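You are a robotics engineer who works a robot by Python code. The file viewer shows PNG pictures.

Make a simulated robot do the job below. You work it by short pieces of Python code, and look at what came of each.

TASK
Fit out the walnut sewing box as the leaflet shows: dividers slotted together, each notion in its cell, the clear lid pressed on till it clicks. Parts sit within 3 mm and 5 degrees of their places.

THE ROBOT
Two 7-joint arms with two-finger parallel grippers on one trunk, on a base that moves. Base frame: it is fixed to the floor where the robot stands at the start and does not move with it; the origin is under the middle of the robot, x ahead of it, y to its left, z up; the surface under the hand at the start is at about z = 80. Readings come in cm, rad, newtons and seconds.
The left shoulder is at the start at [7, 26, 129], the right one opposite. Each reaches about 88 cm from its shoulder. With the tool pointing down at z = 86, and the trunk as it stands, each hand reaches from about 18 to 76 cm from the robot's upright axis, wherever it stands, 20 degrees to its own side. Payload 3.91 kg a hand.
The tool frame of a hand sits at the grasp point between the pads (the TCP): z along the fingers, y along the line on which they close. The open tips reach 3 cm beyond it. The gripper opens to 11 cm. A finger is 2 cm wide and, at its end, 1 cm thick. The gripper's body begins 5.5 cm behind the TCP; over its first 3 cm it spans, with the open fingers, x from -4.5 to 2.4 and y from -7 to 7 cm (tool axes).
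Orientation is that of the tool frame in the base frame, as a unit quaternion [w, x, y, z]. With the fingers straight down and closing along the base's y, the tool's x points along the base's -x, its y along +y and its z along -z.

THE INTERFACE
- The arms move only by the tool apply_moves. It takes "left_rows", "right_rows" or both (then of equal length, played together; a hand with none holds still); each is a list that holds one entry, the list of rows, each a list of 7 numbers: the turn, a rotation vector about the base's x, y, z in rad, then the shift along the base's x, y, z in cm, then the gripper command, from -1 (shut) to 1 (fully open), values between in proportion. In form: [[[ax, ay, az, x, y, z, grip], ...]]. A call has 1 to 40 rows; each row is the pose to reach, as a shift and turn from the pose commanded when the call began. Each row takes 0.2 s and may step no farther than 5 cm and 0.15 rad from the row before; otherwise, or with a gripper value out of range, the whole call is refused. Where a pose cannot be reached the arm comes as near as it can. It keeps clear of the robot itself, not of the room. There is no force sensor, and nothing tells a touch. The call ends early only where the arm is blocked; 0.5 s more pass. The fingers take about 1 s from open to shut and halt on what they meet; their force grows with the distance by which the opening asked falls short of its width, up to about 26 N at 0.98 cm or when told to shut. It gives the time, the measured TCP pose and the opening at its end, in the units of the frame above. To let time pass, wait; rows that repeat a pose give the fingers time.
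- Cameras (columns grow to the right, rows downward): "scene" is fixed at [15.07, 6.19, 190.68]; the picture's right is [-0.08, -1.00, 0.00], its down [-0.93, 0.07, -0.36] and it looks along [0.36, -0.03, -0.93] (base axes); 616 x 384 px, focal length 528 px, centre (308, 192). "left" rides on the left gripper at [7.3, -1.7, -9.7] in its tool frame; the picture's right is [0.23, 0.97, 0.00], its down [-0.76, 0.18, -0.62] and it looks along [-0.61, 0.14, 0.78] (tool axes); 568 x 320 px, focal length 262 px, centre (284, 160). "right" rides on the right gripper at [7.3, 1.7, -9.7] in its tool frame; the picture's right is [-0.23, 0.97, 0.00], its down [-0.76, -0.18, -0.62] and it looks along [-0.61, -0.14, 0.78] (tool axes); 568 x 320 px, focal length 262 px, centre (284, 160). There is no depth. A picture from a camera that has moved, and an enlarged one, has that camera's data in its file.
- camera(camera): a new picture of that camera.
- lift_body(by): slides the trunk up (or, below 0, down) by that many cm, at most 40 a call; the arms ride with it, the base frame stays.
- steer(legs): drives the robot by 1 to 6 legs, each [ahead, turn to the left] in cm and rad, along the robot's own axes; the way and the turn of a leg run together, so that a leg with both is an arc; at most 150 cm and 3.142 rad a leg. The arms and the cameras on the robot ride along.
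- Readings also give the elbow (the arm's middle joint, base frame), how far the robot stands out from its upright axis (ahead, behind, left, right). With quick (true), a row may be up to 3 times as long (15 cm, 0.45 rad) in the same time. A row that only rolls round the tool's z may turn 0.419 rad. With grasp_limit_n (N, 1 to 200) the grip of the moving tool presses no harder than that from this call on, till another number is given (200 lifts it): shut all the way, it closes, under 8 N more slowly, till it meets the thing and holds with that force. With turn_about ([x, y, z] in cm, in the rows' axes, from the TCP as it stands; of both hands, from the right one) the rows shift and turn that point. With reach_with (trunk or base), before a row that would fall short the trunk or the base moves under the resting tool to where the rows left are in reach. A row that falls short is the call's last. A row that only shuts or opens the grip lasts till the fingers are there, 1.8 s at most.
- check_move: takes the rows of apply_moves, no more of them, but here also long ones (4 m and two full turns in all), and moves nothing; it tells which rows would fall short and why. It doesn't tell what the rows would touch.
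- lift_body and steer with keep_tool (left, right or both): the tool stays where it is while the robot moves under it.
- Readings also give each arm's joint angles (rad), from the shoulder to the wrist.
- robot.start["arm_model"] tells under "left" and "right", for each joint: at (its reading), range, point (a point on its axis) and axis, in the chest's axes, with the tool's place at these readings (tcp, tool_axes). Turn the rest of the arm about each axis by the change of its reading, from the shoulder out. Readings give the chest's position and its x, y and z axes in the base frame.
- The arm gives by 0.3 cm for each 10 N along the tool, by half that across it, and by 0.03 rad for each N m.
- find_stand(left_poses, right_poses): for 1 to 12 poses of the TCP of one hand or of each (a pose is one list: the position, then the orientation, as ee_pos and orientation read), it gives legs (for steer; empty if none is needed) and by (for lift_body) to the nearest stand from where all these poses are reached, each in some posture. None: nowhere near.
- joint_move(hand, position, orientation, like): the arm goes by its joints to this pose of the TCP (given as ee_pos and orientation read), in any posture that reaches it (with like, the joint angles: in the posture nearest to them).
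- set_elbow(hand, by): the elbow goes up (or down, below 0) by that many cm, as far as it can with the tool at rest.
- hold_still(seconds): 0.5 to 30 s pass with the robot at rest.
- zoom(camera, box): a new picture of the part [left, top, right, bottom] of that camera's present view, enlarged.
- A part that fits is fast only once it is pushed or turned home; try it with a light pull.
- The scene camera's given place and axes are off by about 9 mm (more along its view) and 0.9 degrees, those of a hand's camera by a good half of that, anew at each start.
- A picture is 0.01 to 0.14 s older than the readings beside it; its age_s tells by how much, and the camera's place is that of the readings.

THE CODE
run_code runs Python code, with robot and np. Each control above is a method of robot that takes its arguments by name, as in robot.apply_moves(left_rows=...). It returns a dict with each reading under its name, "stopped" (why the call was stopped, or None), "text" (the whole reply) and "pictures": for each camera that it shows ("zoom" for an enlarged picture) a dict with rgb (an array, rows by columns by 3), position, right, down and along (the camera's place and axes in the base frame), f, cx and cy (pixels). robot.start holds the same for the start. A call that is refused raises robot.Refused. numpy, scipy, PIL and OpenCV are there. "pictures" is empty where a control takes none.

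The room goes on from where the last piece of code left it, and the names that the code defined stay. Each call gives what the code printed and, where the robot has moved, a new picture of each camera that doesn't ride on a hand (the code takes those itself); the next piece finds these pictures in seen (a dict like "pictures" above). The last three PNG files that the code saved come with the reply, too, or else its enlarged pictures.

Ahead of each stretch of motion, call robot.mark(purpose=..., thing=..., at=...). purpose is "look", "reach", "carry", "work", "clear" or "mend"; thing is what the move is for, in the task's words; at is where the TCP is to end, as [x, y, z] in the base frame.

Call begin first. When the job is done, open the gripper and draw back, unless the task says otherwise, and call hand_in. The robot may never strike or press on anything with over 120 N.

Request:
begin()

```text
The code runs in /workdir/runs/start0.
time_s: 0.0
left_ee_pos: [36.71, 12.25, 115.46]
left_orientation: [0.0, -0.001, 1.0, 0.0]
left_grip_width: 11.0
left_joint angles: [2.005, 0.349, -1.562, 2.344, -1.388, 0.4, -2.676]
left_elbow: [40.09, 35.95, 144.64]
right_ee_pos: [51.45, -34.67, 115.04]
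right_orientation: [-0.001, 0.0, 1.0, 0.0]
right_grip_width: 11.0
right_joint angles: [2.1, 0.759, -1.979, 1.791, -1.459, 0.36, 2.543]
right_elbow: [32.8, -49.99, 142.9]
trunk travel left (down, up): [-80.0, 14.0]
robot x, y, heading: [-0.06, -0.09, 0.002]
stands out: [56.7, 28.4, 42.6, 58.0]
chest position: [0.07, 0.0, 128.95]
chest axes: [[1.0, 0.0, -0.0002], [0.0, 1.0, 0.0001], [0.0002, -0.0001, 1.0]]
at 0 s; pictures: scene
```

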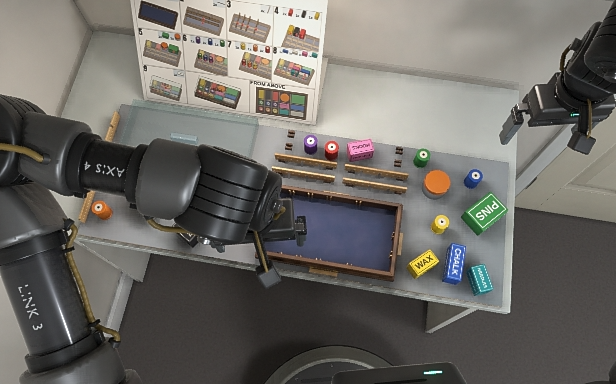

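```python
print(robot.start.keys())
for k,v in robot.start.items():
    if k not in ('pictures',): print(k, v)
from PIL import Image
def sv(p,name):
    Image.fromarray(np.asarray(p['rgb']).astype(np.uint8)).save(name)
z=robot.zoom(camera='scene',box=[125,0,335,130]); 
print({k:(v if k!='rgb' else v.shape) for k,v in z['pictures']['zoom'].items()})
sv(z['pictures']['zoom'],'leaf.png')
for c in ('left','right'):
    r=robot.camera(camera=c); sv(r['pictures'][c],c+'.png')
```

```text
dict_keys(['stopped', 'text', 'time_s', 'left_ee_pos', 'left_orientation', 'left_grip_width', 'left_joint angles', 'left_elbow', 'right_ee_pos', 'right_orientation', 'right_grip_width', 'right_joint angles', 'right_elbow', 'trunk travel left (down, up)', 'robot x, y, heading', 'stands out', 'chest position', 'chest axes', 'pictures', 'arm_model'])
stopped None
text time_s: 0.0
left_ee_pos: [36.71, 12.25, 115.46]
left_orientation: [0.0, -0.001, 1.0, 0.0]
left_grip_width: 11.0
left_joint angles: [2.005, 0.349, -1.562, 2.344, -1.388, 0.4, -2.676]
left_elbow: [40.09, 35.95, 144.64]
right_ee_pos: [51.45, -34.67, 115.04]
right_orientation: [-0.001, 0.0, 1.0, 0.0]
right_grip_width: 11.0
right_joint angles: [2.1, 0.759, -1.979, 1.791, -1.459, 0.36, 2.543]
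right_elbow: [32.8, -49.99, 142.9]
trunk travel left (down, up): [-80.0, 14.0]
robot x, y, heading: [-0.06, -0.09, 0.002]
stands out: [56.7, 28.4, 42.6, 58.0]
chest position: [0.07, 0.0, 128.95]
chest axes: [[1.0, 0.0, -0.0002], [0.0, 1.0, 0.0001], [0.0002, -0.0001, 1.0]]
time_s 0.0
left_ee_pos [36.71, 12.25, 115.46]
left_orientation [0.0, -0.001, 1.0, 0.0]
left_grip_width 11.0
left_joint angles [2.005, 0.349, -1.562, 2.344, -1.388, 0.4, -2.676]
left_elbow [40.09, 35.95, 144.64]
right_ee_pos [51.45, -34.67, 115.04]
right_orientation [-0.001, 0.0, 1.0, 0.0]
right_grip_width 11.0
right_joint angles [2.1, 0.759, -1.979, 1.791, -1.459, 0.36, 2.543]
right_elbow [32.8, -49.99, 142.9]
trunk travel left (down, up) [-80.0, 14.0]
robot x, y, heading [-0.06, -0.09, 0.002]
stands out [56.7, 28.4, 42.6, 58.0]
chest position [0.07, 0.0, 128.95]
chest axes [[1.0, 0.0, -0.0002], [0.0, 1.0, 0.0001], [0.0002, -0.0001, 1.0]]
arm_model {'left': {'at': [2.00503, 0.34819, -1.56155, 2.3445, -1.38806, 0.39951, -2.67611], 'range': [[-1.15192, 2.96706], [-0.40143, 2.56563], [-2.56563, 2.56563], [0.03491, 2.51327], [-1.46608, 1.46608], [-2.00713, 2.00713], [-3.00197, 3.00197]], 'point': [[6.98, 18.79, 0.01], [6.98, 26.03, 0.01], [16.66, 29.9, 4.5], [40.19, 36.03, 15.45], [33.99, 13.61, 12.76], [36.69, 12.26, 5.62], [36.69, 12.26, 0.12]], 'axis': [[0.0, -1.0, 0.0001], [-0.4209, 0.0001, 0.9071], [-0.8527, -0.3413, -0.3956], [0.4237, -0.0088, -0.9057], [-0.8235, 0.4127, -0.3893], [0.448, 0.894, 0.0002], [-0.0004, 0.0, 1.0]], 'slides': [False, False, False, False, False, False, False], 'tcp': [36.7, 12.26, -13.38], 'tool_axes': [[-1.0, -0.0009, -0.0004], [-0.0009, 1.0, 0.0], [0.0004, 0.0, -1.0]]}, 'right': {'at': [2.09876, 0.75974, -1.97973, 1.79001, -1.45997, 0.35971, 2.54312], 'range': [[-1.15192, 2.96706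], [-0.40143, 2.56563], [-2.56563, 2.56563], [0.03491, 2.51327], [-1.46608, 1.46608], [-2.00713, 2.00713], [-3.00197, 3.00197]], 'point': [[6.98, -18.77, 0.01], [6.98, -26.0, 0.01], [14.09, -33.82, 4.16], [32.99, -50.0, 13.76], [49.13, -33.09, 12.44], [51.38, -34.63, 5.18], [51.37, -34.63, -0.32]], 'axis': [[0.0, -1.0, 0.0001], [0.504, -0.0001, -0.8637], [0.6262, -0.6887, 0.3655], [-0.2259, 0.2883, 0.9305], [0.7735, -0.5275, 0.3513], [0.5635, 0.8261, -0.0003], [-0.0008, 0.0002, -1.0]], 'slides': [False, False, False, False, False, False, False], 'tcp': [51.36, -34.62, -13.82], 'tool_axes': [[-1.0, 0.0002, 0.0008], [0.0002, 1.0, 0.0002], [-0.0008, 0.0002, -1.0]]}}
{'position': array([ 15.07,   6.19, 190.68]), 'right': array([-0.0777, -0.997 ,  0.    ]), 'down': array([-0.9311,  0.0725, -0.3576]), 'along': array([ 0.3565, -0.0278, -0.9339]), 'f': 1547.4, 'cx': 536.8, 'cy': 563.2, 'age_s': 0.099, 'rgb': (384, 616, 3)}
at 0 s; pictures: leaf.png, left.png, right.png
```

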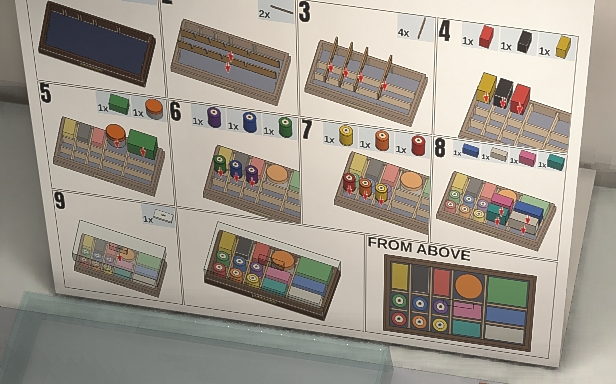

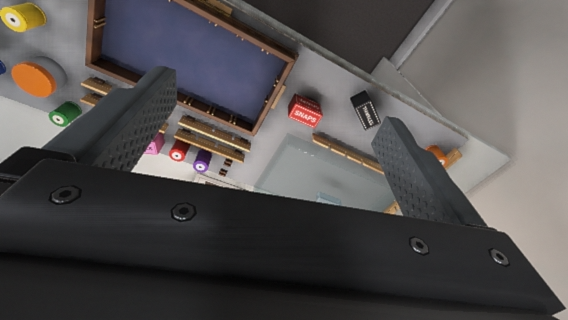

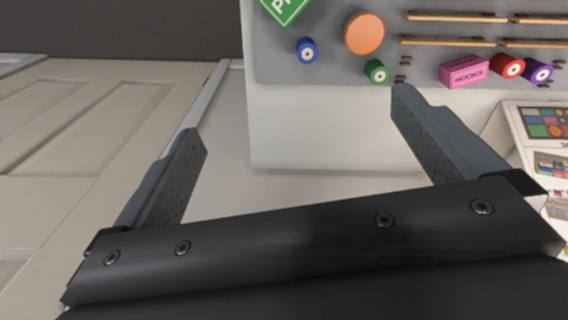

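```python
def Z(cam,box,name=None):
    z=robot.zoom(camera=cam,box=box)['pictures']['zoom']
    if name:
        im=Image.fromarray(np.asarray(z['rgb']).astype(np.uint8))
        im=im.resize((im.width*2,im.height*2),Image.LANCZOS); im.save(name)
    return z
Z('scene',[130,0,232,64],'a.png');Z('scene',[222,0,324,64],'b.png');Z('scene',[236,66,330,126],'c.png')
```

```text
at 0 s; pictures: a.png, b.png, c.png
```

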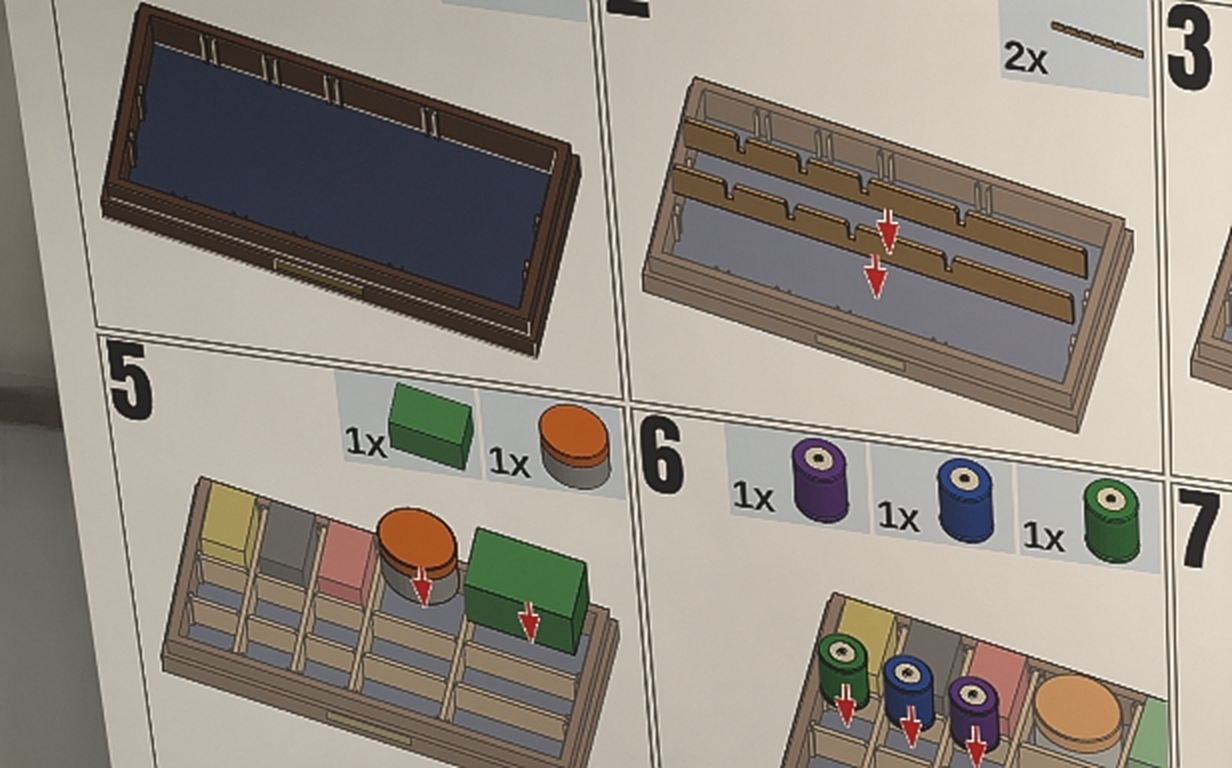

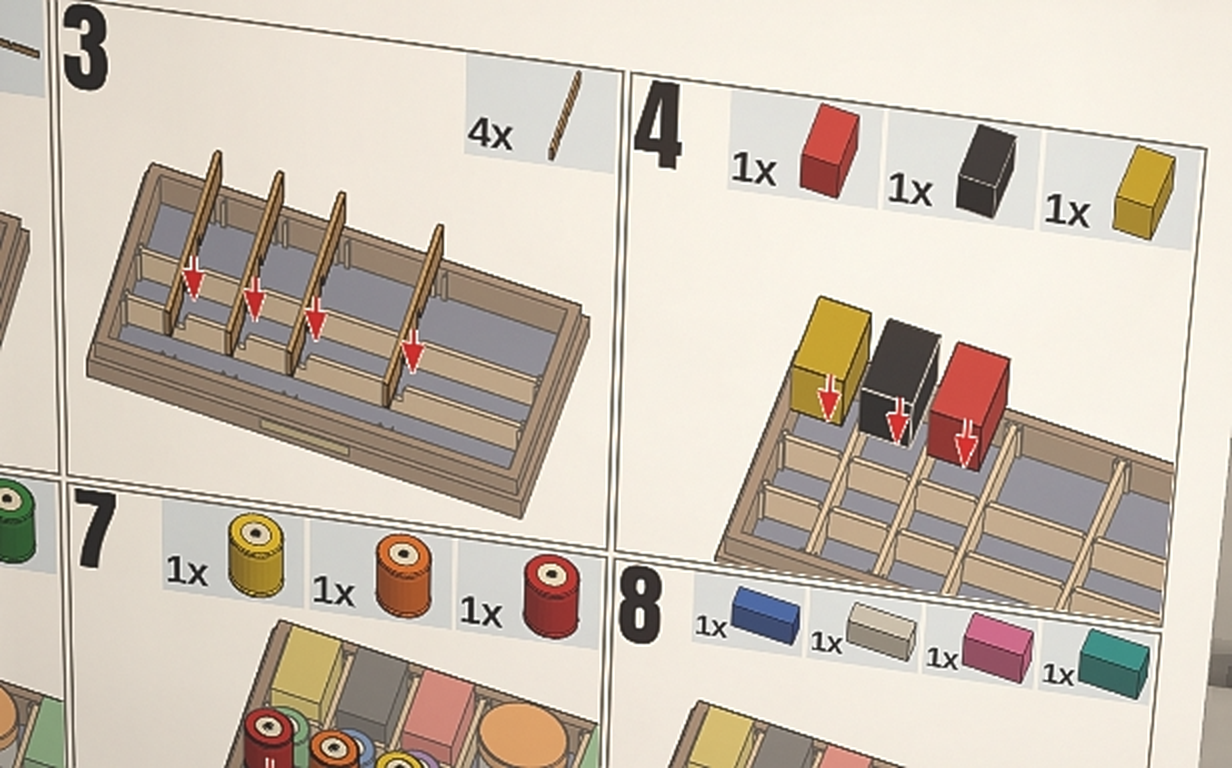

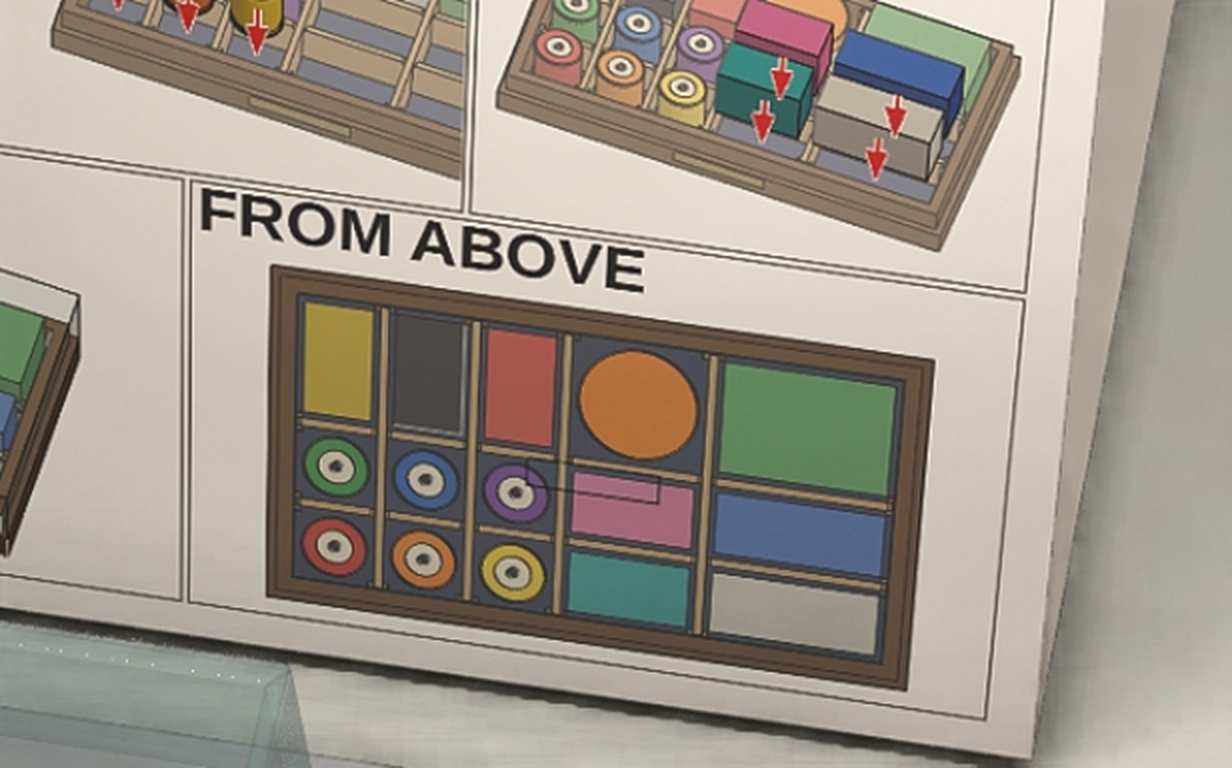

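```python
Z('scene',[135,25,237,89],'a.png');Z('scene',[222,30,324,94],'b.png');Z('scene',[140,55,252,125],'c.png')
```

```text
at 0 s; pictures: a.png, b.png, c.png
```

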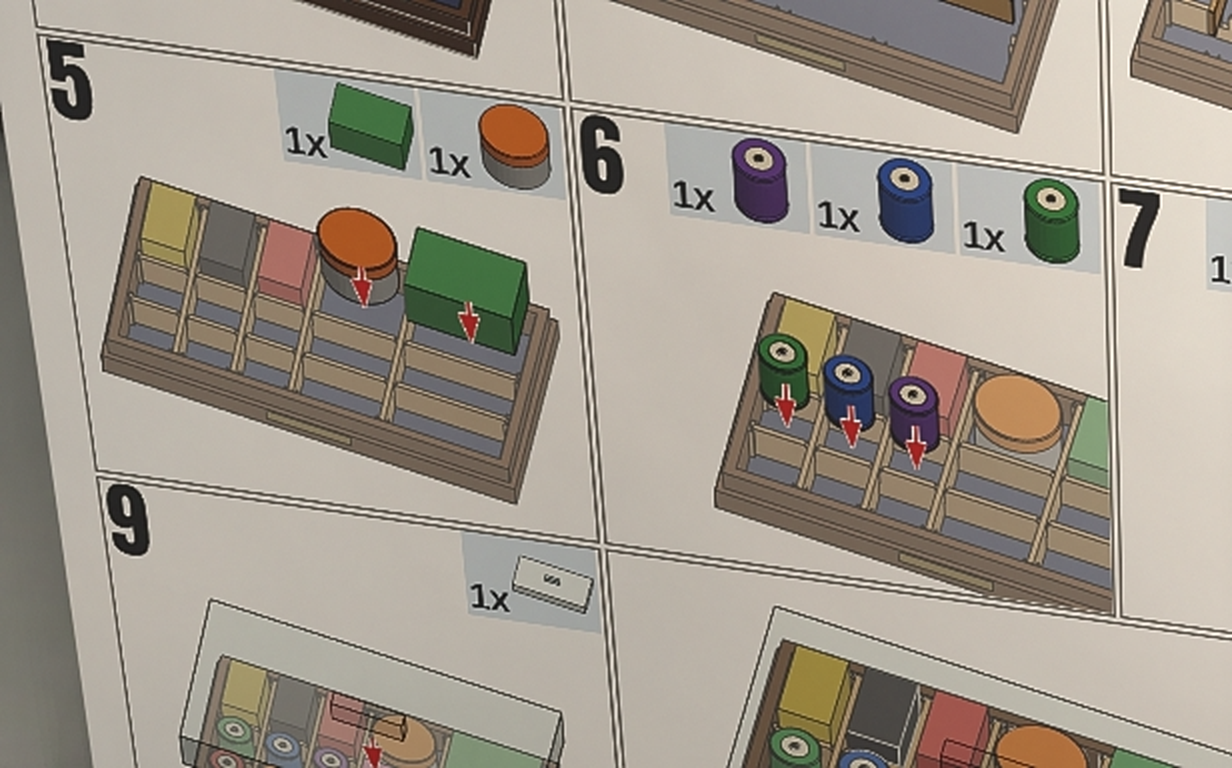

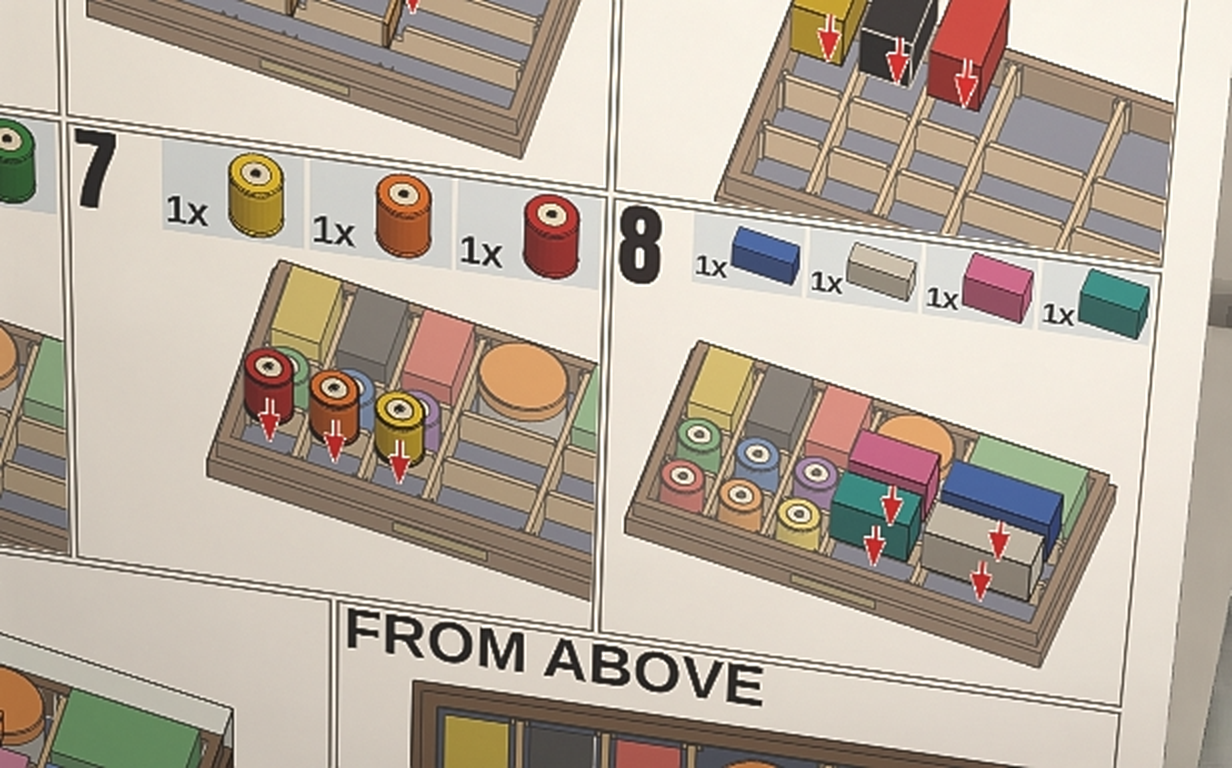

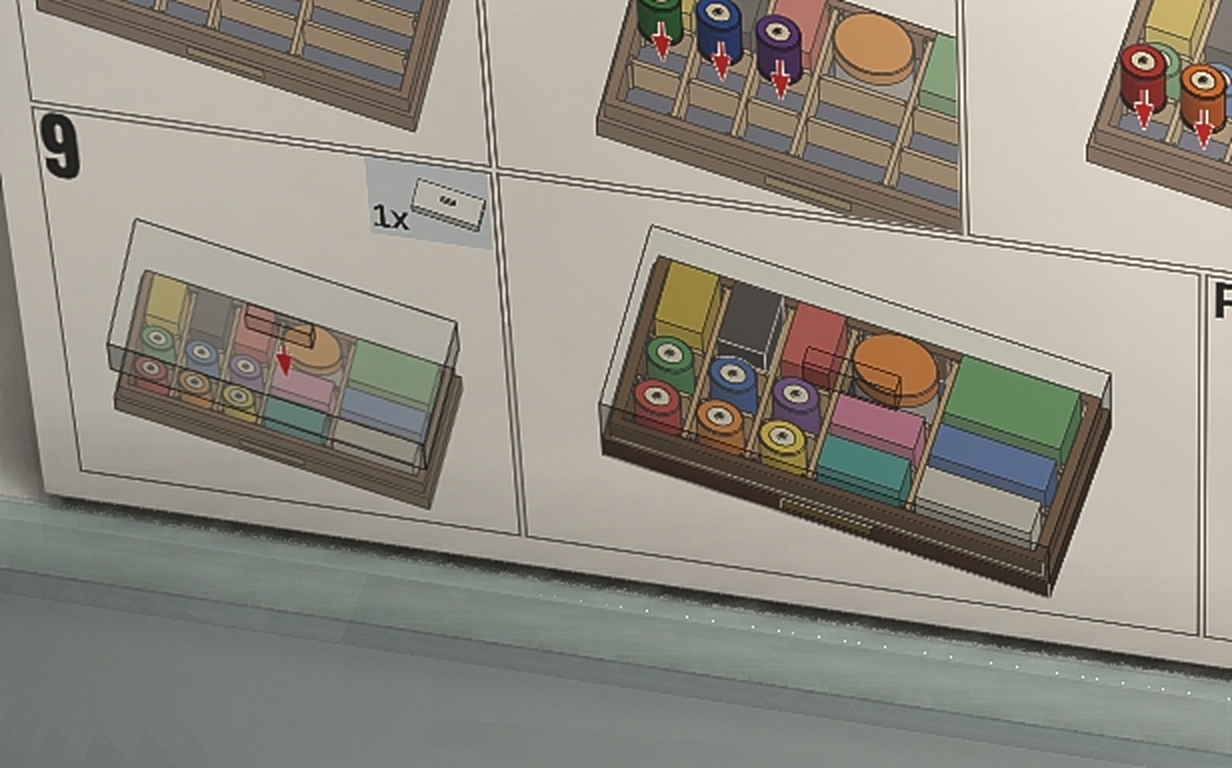

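```python
Z('scene',[260,115,420,215],'a.png');Z('scene',[255,175,425,285],'b.png');Z('scene',[370,135,540,305],'c.png')
```

```text
at 0 s; pictures: a.png, b.png, c.png
```

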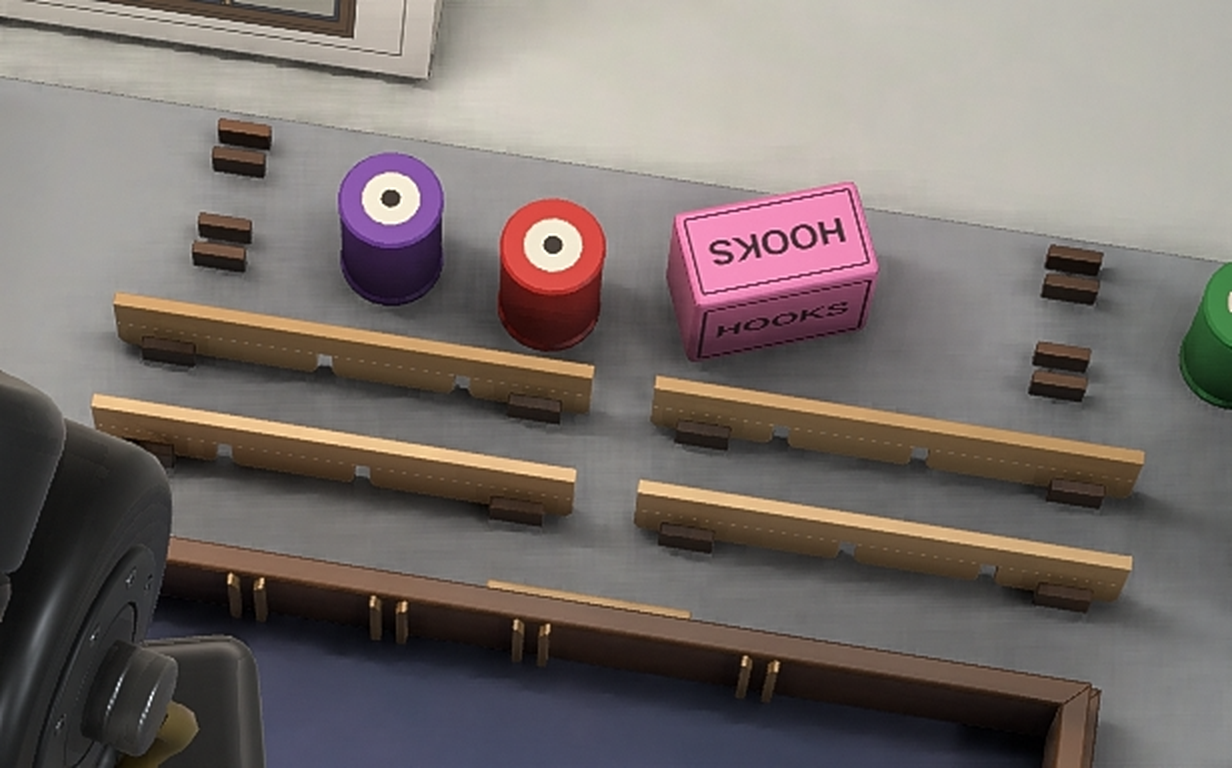

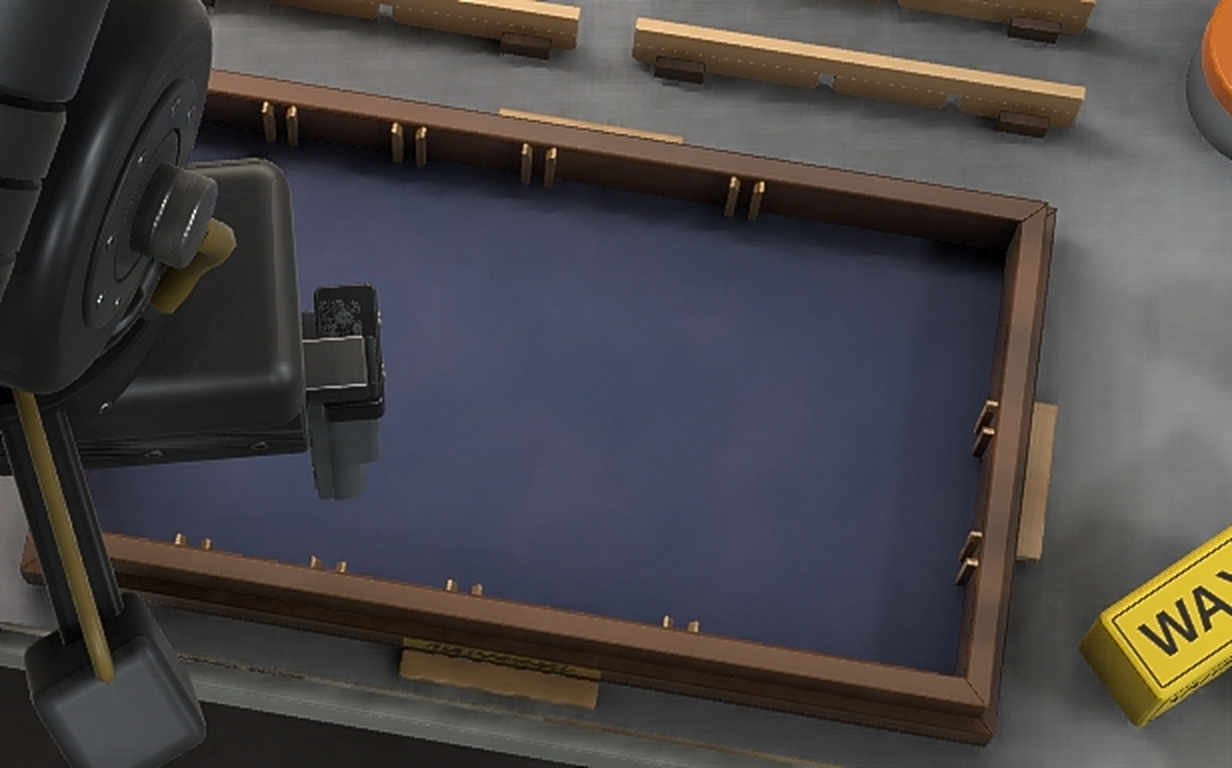

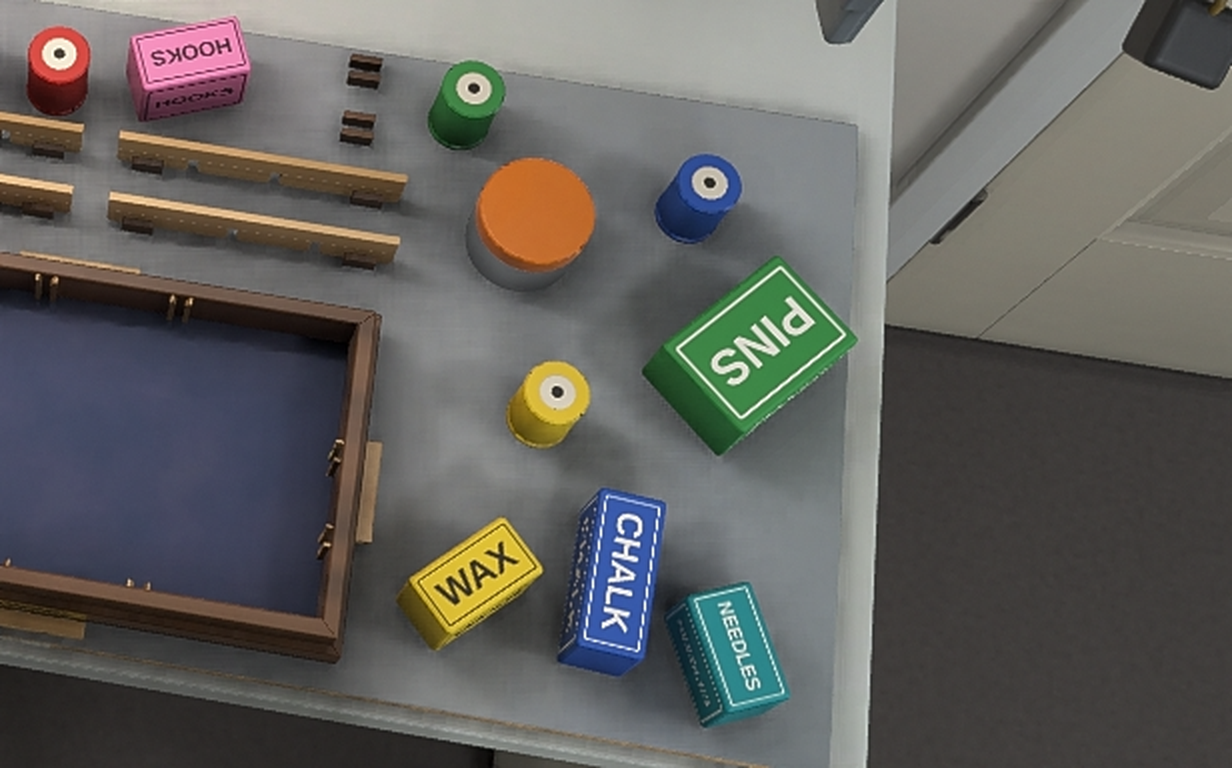

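```python
Z('scene',[60,90,280,260],'a.png');Z('left',[230,40,480,220],'b.png');Z('left',[60,0,320,200],'c.png')
```

```text
at 0 s; pictures: a.png, b.png, c.png
```

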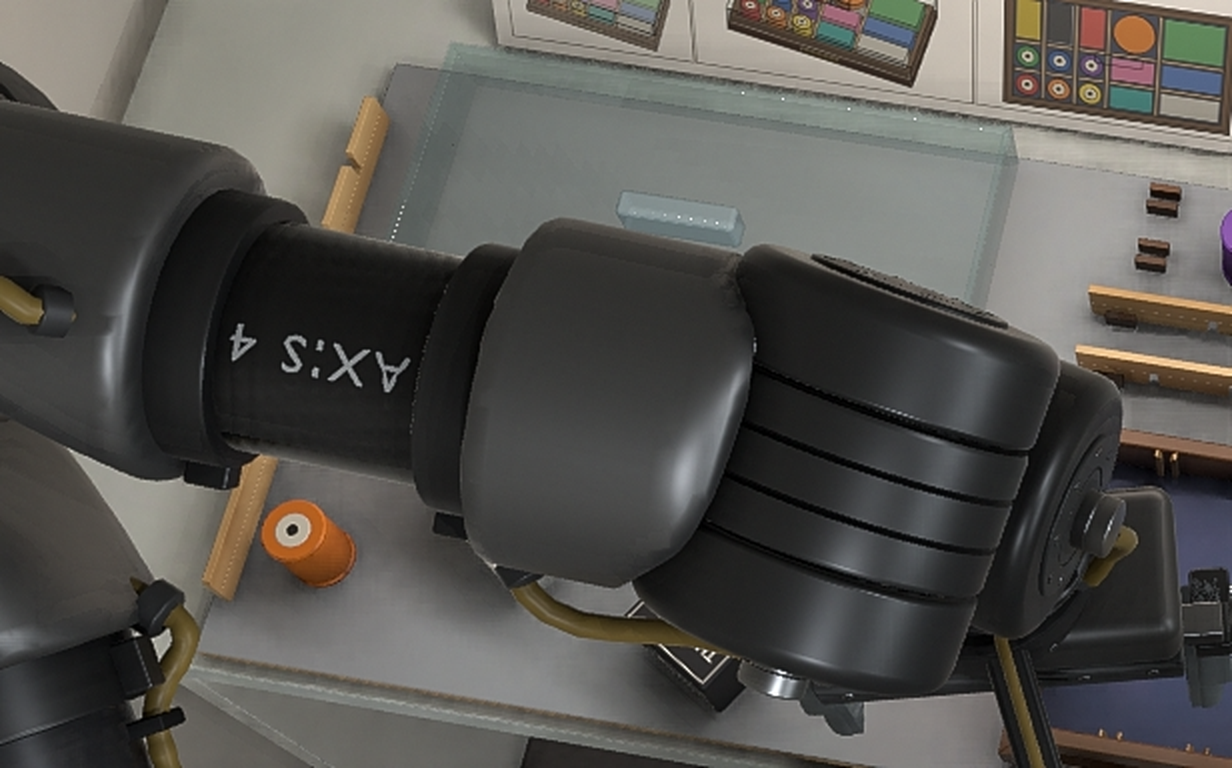

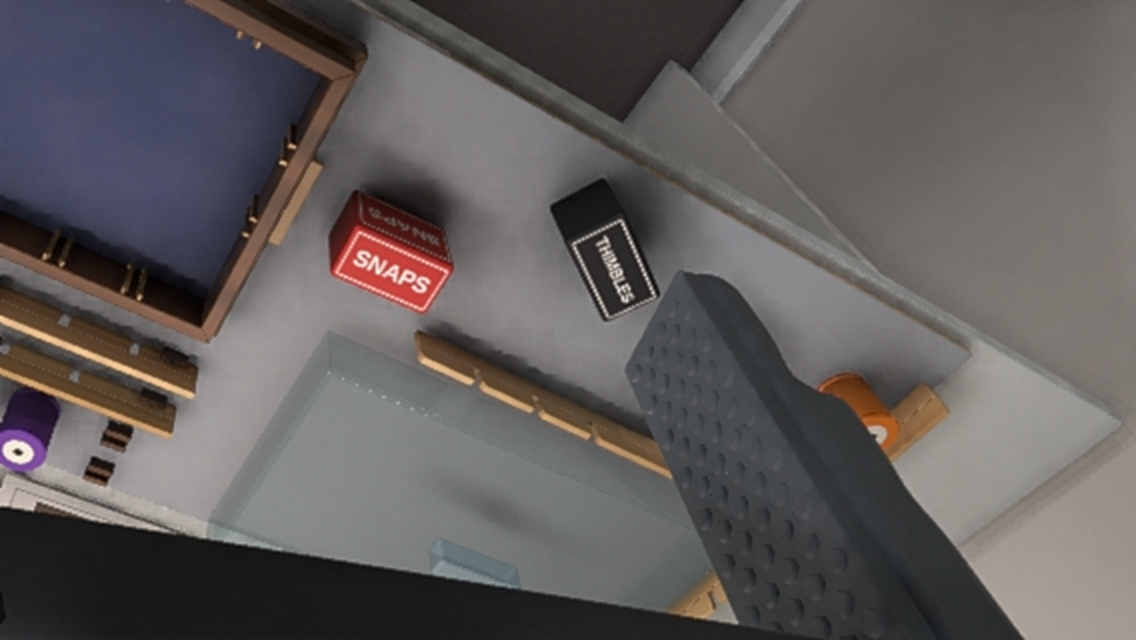

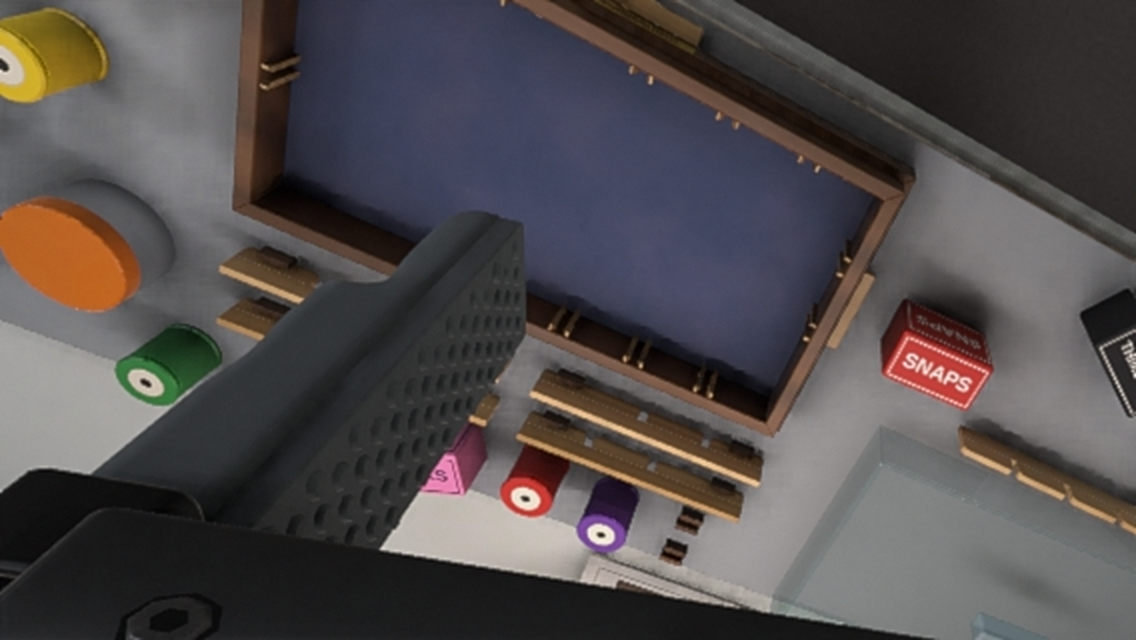

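```python
import cv2, pickle, os
from scipy.spatial.transform import Rotation as Rot
def q2R(q): return Rot.from_quat([q[1],q[2],q[3],q[0]]).as_matrix()
def R2q(R):
    x,y,z,w=Rot.from_matrix(R).as_quat(); return [w,x,y,z]
def mosaic(cam,box=None,k=6):
    base=robot.camera(camera=cam); p=base['pictures'][cam]; H,W=p['rgb'].shape[:2]
    if box is None: box=[0,0,W,H]
    out=np.zeros((H*k,W*k,3),np.uint8)
    tw,th=W//k,H//k
    info=[]
    for t in range(box[1],box[3],th-4):
        for l in range(box[0],box[2],tw-4):
            l2=min(l,W-tw);t2=min(t,H-th)
            z=robot.zoom(camera=cam,box=[l2,t2,l2+tw,t2+th])['pictures']['zoom']
            s=k*p['f']/z['f']
            # continuous coords: pixel i has centre i+0.5
            M=np.array([[s,0,k*p['cx']-s*z['cx']+0.5*s-0.5],[0,s,k*p['cy']-s*z['cy']+0.5*s-0.5]])
            im=np.asarray(z['rgb']).astype(np.uint8)
            w=cv2.warpAffine(im,M,(W*k,H*k),flags=cv2.INTER_CUBIC)
            mk=np.zeros(im.shape[:2],np.uint8);mk[3:-3,3:-3]=1
            m=cv2.warpAffine(mk,M,(W*k,H*k),flags=cv2.INTER_NEAREST)
            out[m>0]=w[m>0]
    d=dict(cam=cam,rgb=out,position=np.array(p['position']),right=np.array(p['right']),down=np.array(p['down']),along=np.array(p['along']),f=p['f']*k,cx=p['cx']*k,cy=p['cy']*k)
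    d['read']={kk:v for kk,v in base.items() if kk not in('pictures','text')}
    return d
import time
t=time.time()
S0=mosaic('scene',[60,90,530,320]);print(time.time()-t)
print(S0['read'])
L0=mosaic('left',[0,0,568,230]);R0=mosaic('right',[200,0,568,230]);print(time.time()-t)
for d in (S0,L0,R0): print({k:v for k,v in d.items() if k not in('rgb','read')})
def proj(d,P):
    P=np.asarray(P,float)-d['position']
    z=P@d['along']
    return np.stack([d['cx']+d['f']*(P@d['right'])/z,d['cy']+d['f']*(P@d['down'])/z],-1)
def ray(d,uv):
    uv=np.asarray(uv,float)
    return d['along']+((uv[...,0:1]-d['cx'])/d['f'])*d['right']+((uv[...,1:2]-d['cy'])/d['f'])*d['down']
def onz(d,uv,z):
    r=ray(d,uv); return d['position']+r*((z-d['position'][2])/r[...,2:3])
def topdown(d,z,xr,yr,ppc=12,grid=5,name=None):
    xs=xr[1]-(np.arange(int((xr[1]-xr[0])*ppc))+.5)/ppc; ys=yr[1]-(np.arange(int((yr[1]-yr[0])*ppc))+.5)/ppc
    X,Y=np.meshgrid(xs,ys,indexing='ij')
    uv=proj(d,np.stack([X,Y,np.full_like(X,z)],-1)).astype(np.float32)-.5
    src=np.asarray(d['rgb']).astype(np.uint8)
    im=cv2.remap(src,uv[...,0],uv[...,1],cv2.INTER_LINEAR)
    if grid:
        for x in np.arange(np.ceil(xr[0]/grid)*grid,xr[1],grid):
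            r=int((xr[1]-x)*ppc); cv2.line(im,(0,r),(12,r),(255,255,0),1); cv2.putText(im,'%g'%x,(14,r+4),0,.4,(255,255,0),1)
            for y in np.arange(np.ceil(yr[0]/grid)*grid,yr[1],grid):
                c=int((yr[1]-y)*ppc); cv2.drawMarker(im,(c,r),(255,255,0),cv2.MARKER_CROSS,5,1)
        for y in np.arange(np.ceil(yr[0]/grid)*grid,yr[1],grid):
            c=int((yr[1]-y)*ppc); cv2.putText(im,'%g'%y,(c-8,14),0,.4,(255,255,0),1)
    if name: Image.fromarray(im).save(name)
    return im
topdown(S0,80,(22,78),(-45,60),13,5,'a.png');topdown(L0,80,(22,78),(-45,60),13,5,'b.png');topdown(R0,80,(22,78),(-45,60),13,5,'c.png');
```

```text
16.213700771331787
{'stopped': None, 'taken': ''}
53.81516408920288
{'cam': 'scene', 'position': array([ 15.07,   6.19, 190.68]), 'right': array([-0.0777, -0.997 ,  0.    ]), 'down': array([-0.9311,  0.0725, -0.3576]), 'along': array([ 0.3565, -0.0278, -0.9339]), 'f': 3165.0, 'cx': 1848.0, 'cy': 1152.0}
{'cam': 'left', 'position': array([ 29.34,  10.45, 125.38]), 'right': array([-2.287e-01,  9.735e-01, -5.000e-04]), 'down': array([0.7626, 0.1795, 0.6215]), 'along': array([ 0.6051,  0.1417, -0.7834]), 'f': 1571.3999999999999, 'cx': 1704.0, 'cy': 960.0}
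{'cam': 'right', 'position': array([ 44.01, -32.95, 124.91]), 'right': array([2.290e-01, 9.734e-01, 8.000e-04]), 'down': array([ 0.7616, -0.1796,  0.6227]), 'along': array([ 0.6063, -0.142 , -0.7824]), 'f': 1571.3999999999999, 'cx': 1704.0, 'cy': 960.0}
at 0 s; pictures: a.png, b.png, c.png
```

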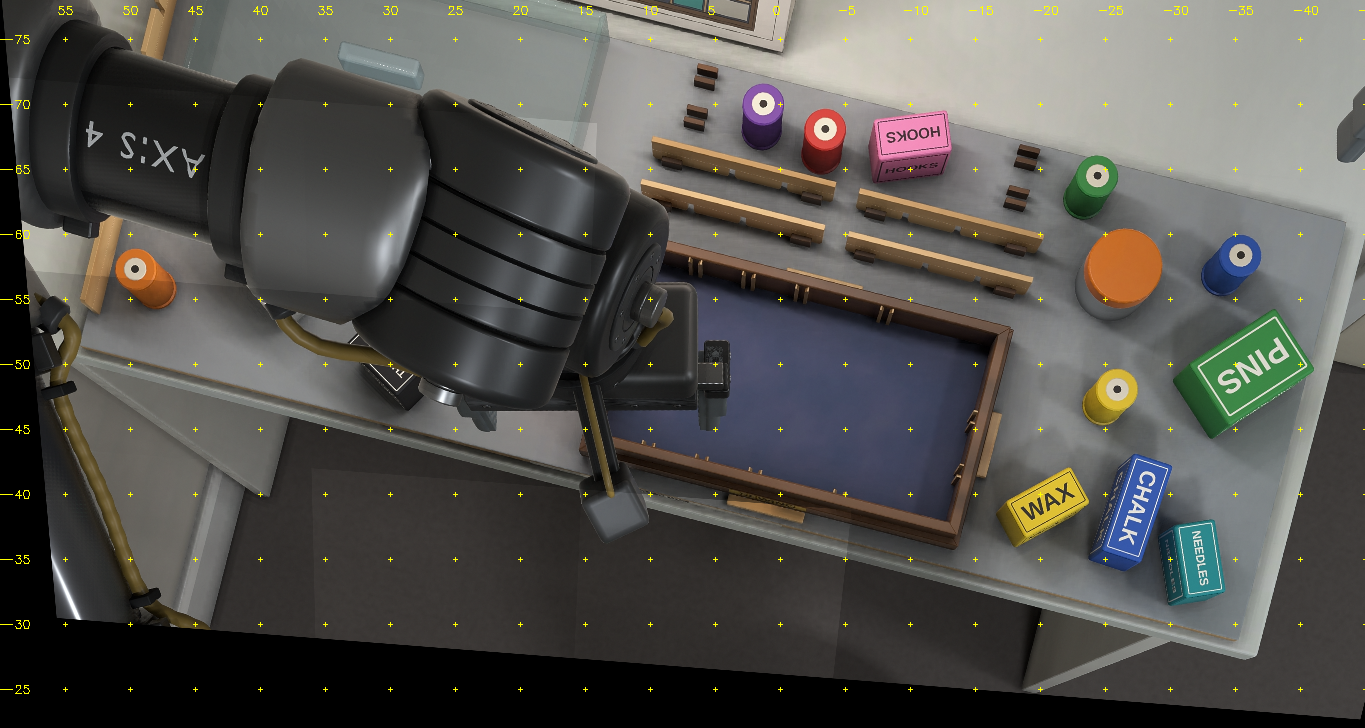

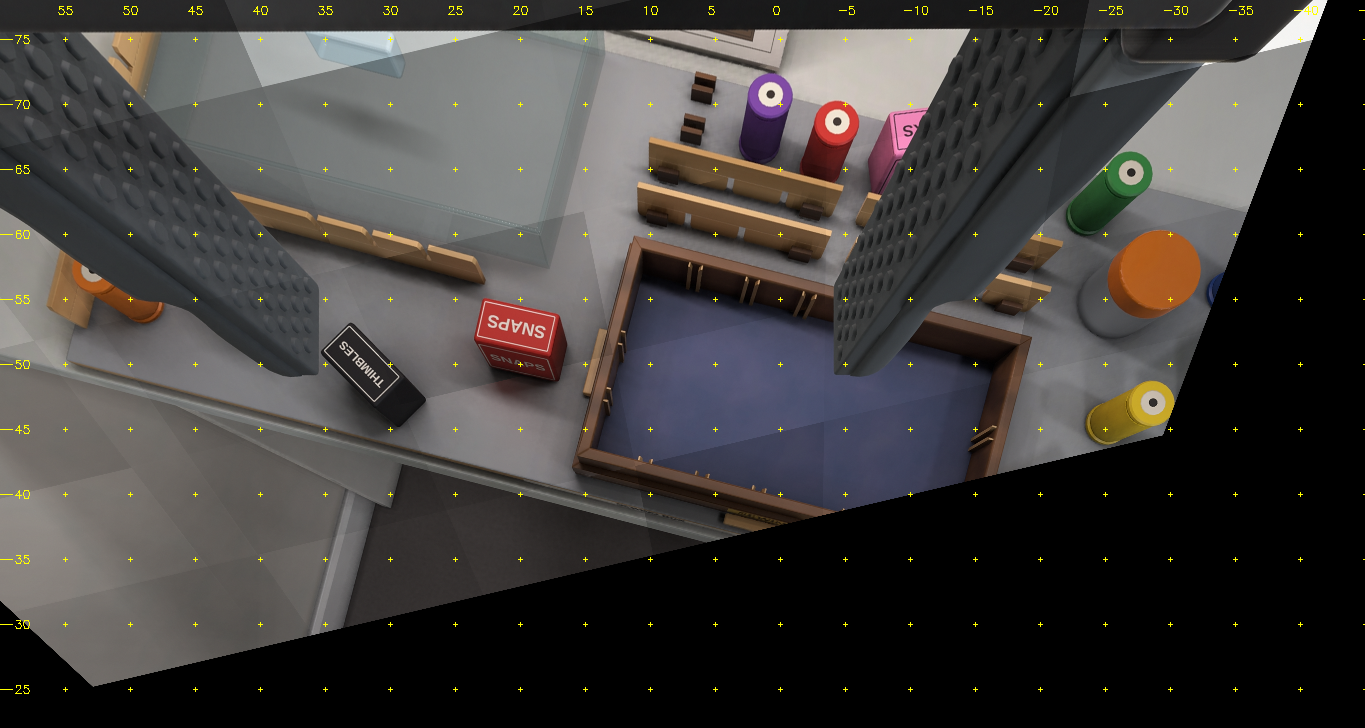

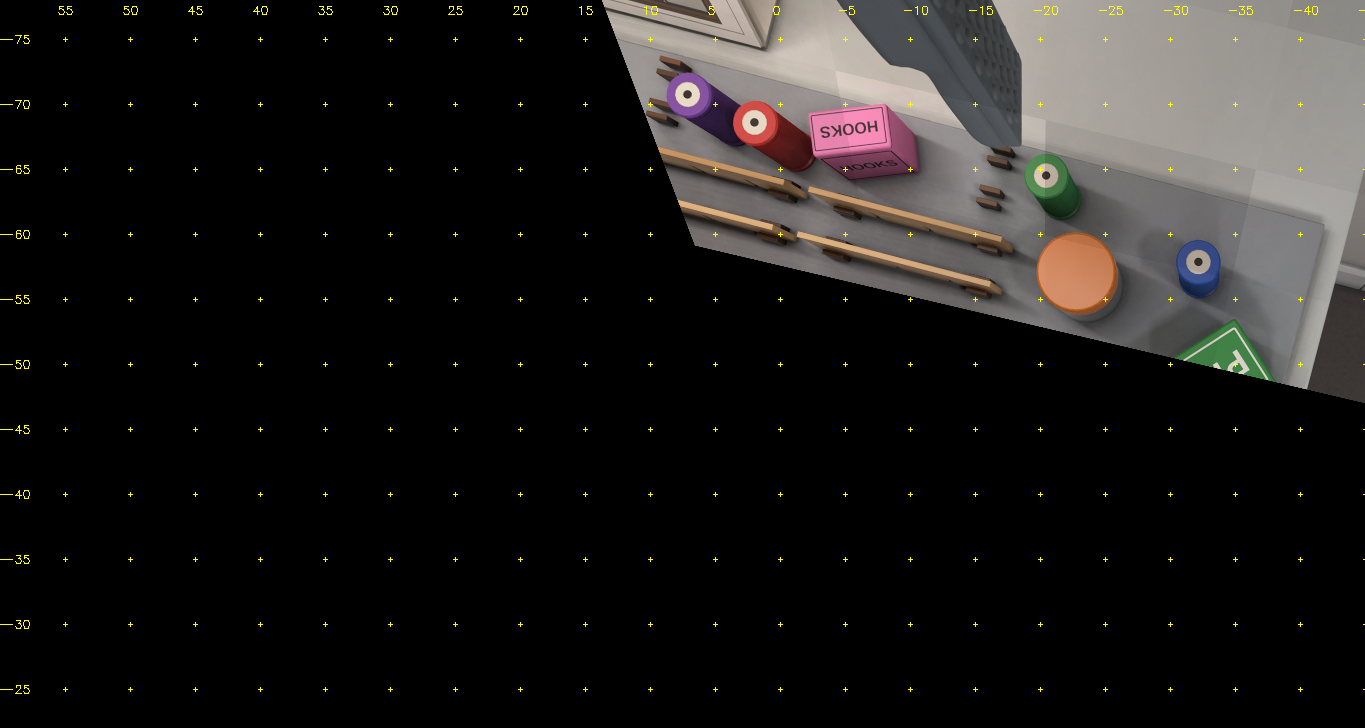

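```python
def crop(d,box,name,s=1,step=50,pts=None,lines=None,gain=1.0):
    l,t,r,b=[int(v) for v in box]
    src=np.asarray(d['rgb']).astype(np.uint8)
    M=np.array([[s,0,-l*s+0.5*s-0.5],[0,s,-t*s+0.5*s-0.5]],float)
    im=cv2.warpAffine(src,M,(int((r-l)*s),int((b-t)*s)),flags=cv2.INTER_CUBIC)
    if gain!=1: im=(255*np.clip(im/255.,0,1)**(1/gain)).astype(np.uint8)
    im=np.ascontiguousarray(im)
    if step:
        for x in range(int(np.ceil(l/step)*step),r,step):
            cv2.line(im,(int((x-l)*s),0),(int((x-l)*s),8),(255,255,0),1)
            if x%(2*step)==0: cv2.putText(im,str(x),(int((x-l)*s)-16,20),0,.4,(255,255,0),1)
        for y in range(int(np.ceil(t/step)*step),b,step):
            cv2.line(im,(0,int((y-t)*s)),(8,int((y-t)*s)),(255,255,0),1)
            if y%(2*step)==0: cv2.putText(im,str(y),(10,int((y-t)*s)+4),0,.4,(255,255,0),1)
    f=lambda p:(int(round(((p[0]-l)*s-.5)*16)),int(round(((p[1]-t)*s-.5)*16)))
    if lines is not None:
        for a,b_ in lines:
            if np.all(np.abs(a)<2e4) and np.all(np.abs(b_)<2e4): cv2.line(im,f(a),f(b_),(0,255,0),1,cv2.LINE_AA,4)
    if pts is not None:
        for p in pts:
            if np.all(np.abs(p)<2e4): cv2.circle(im,f(p),40,(255,0,0),1,cv2.LINE_AA,4)
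    if name: Image.fromarray(im).save(name)
    return im
crop(S0,[1500,750,2700,1750],'a.png')
crop(L0,[400,0,1900,1150],'b.png')
crop(R0,[1700,0,3408,650],'c.png',s=0.9);
```

```text
at 0 s; pictures: a.png, b.png, c.png
```

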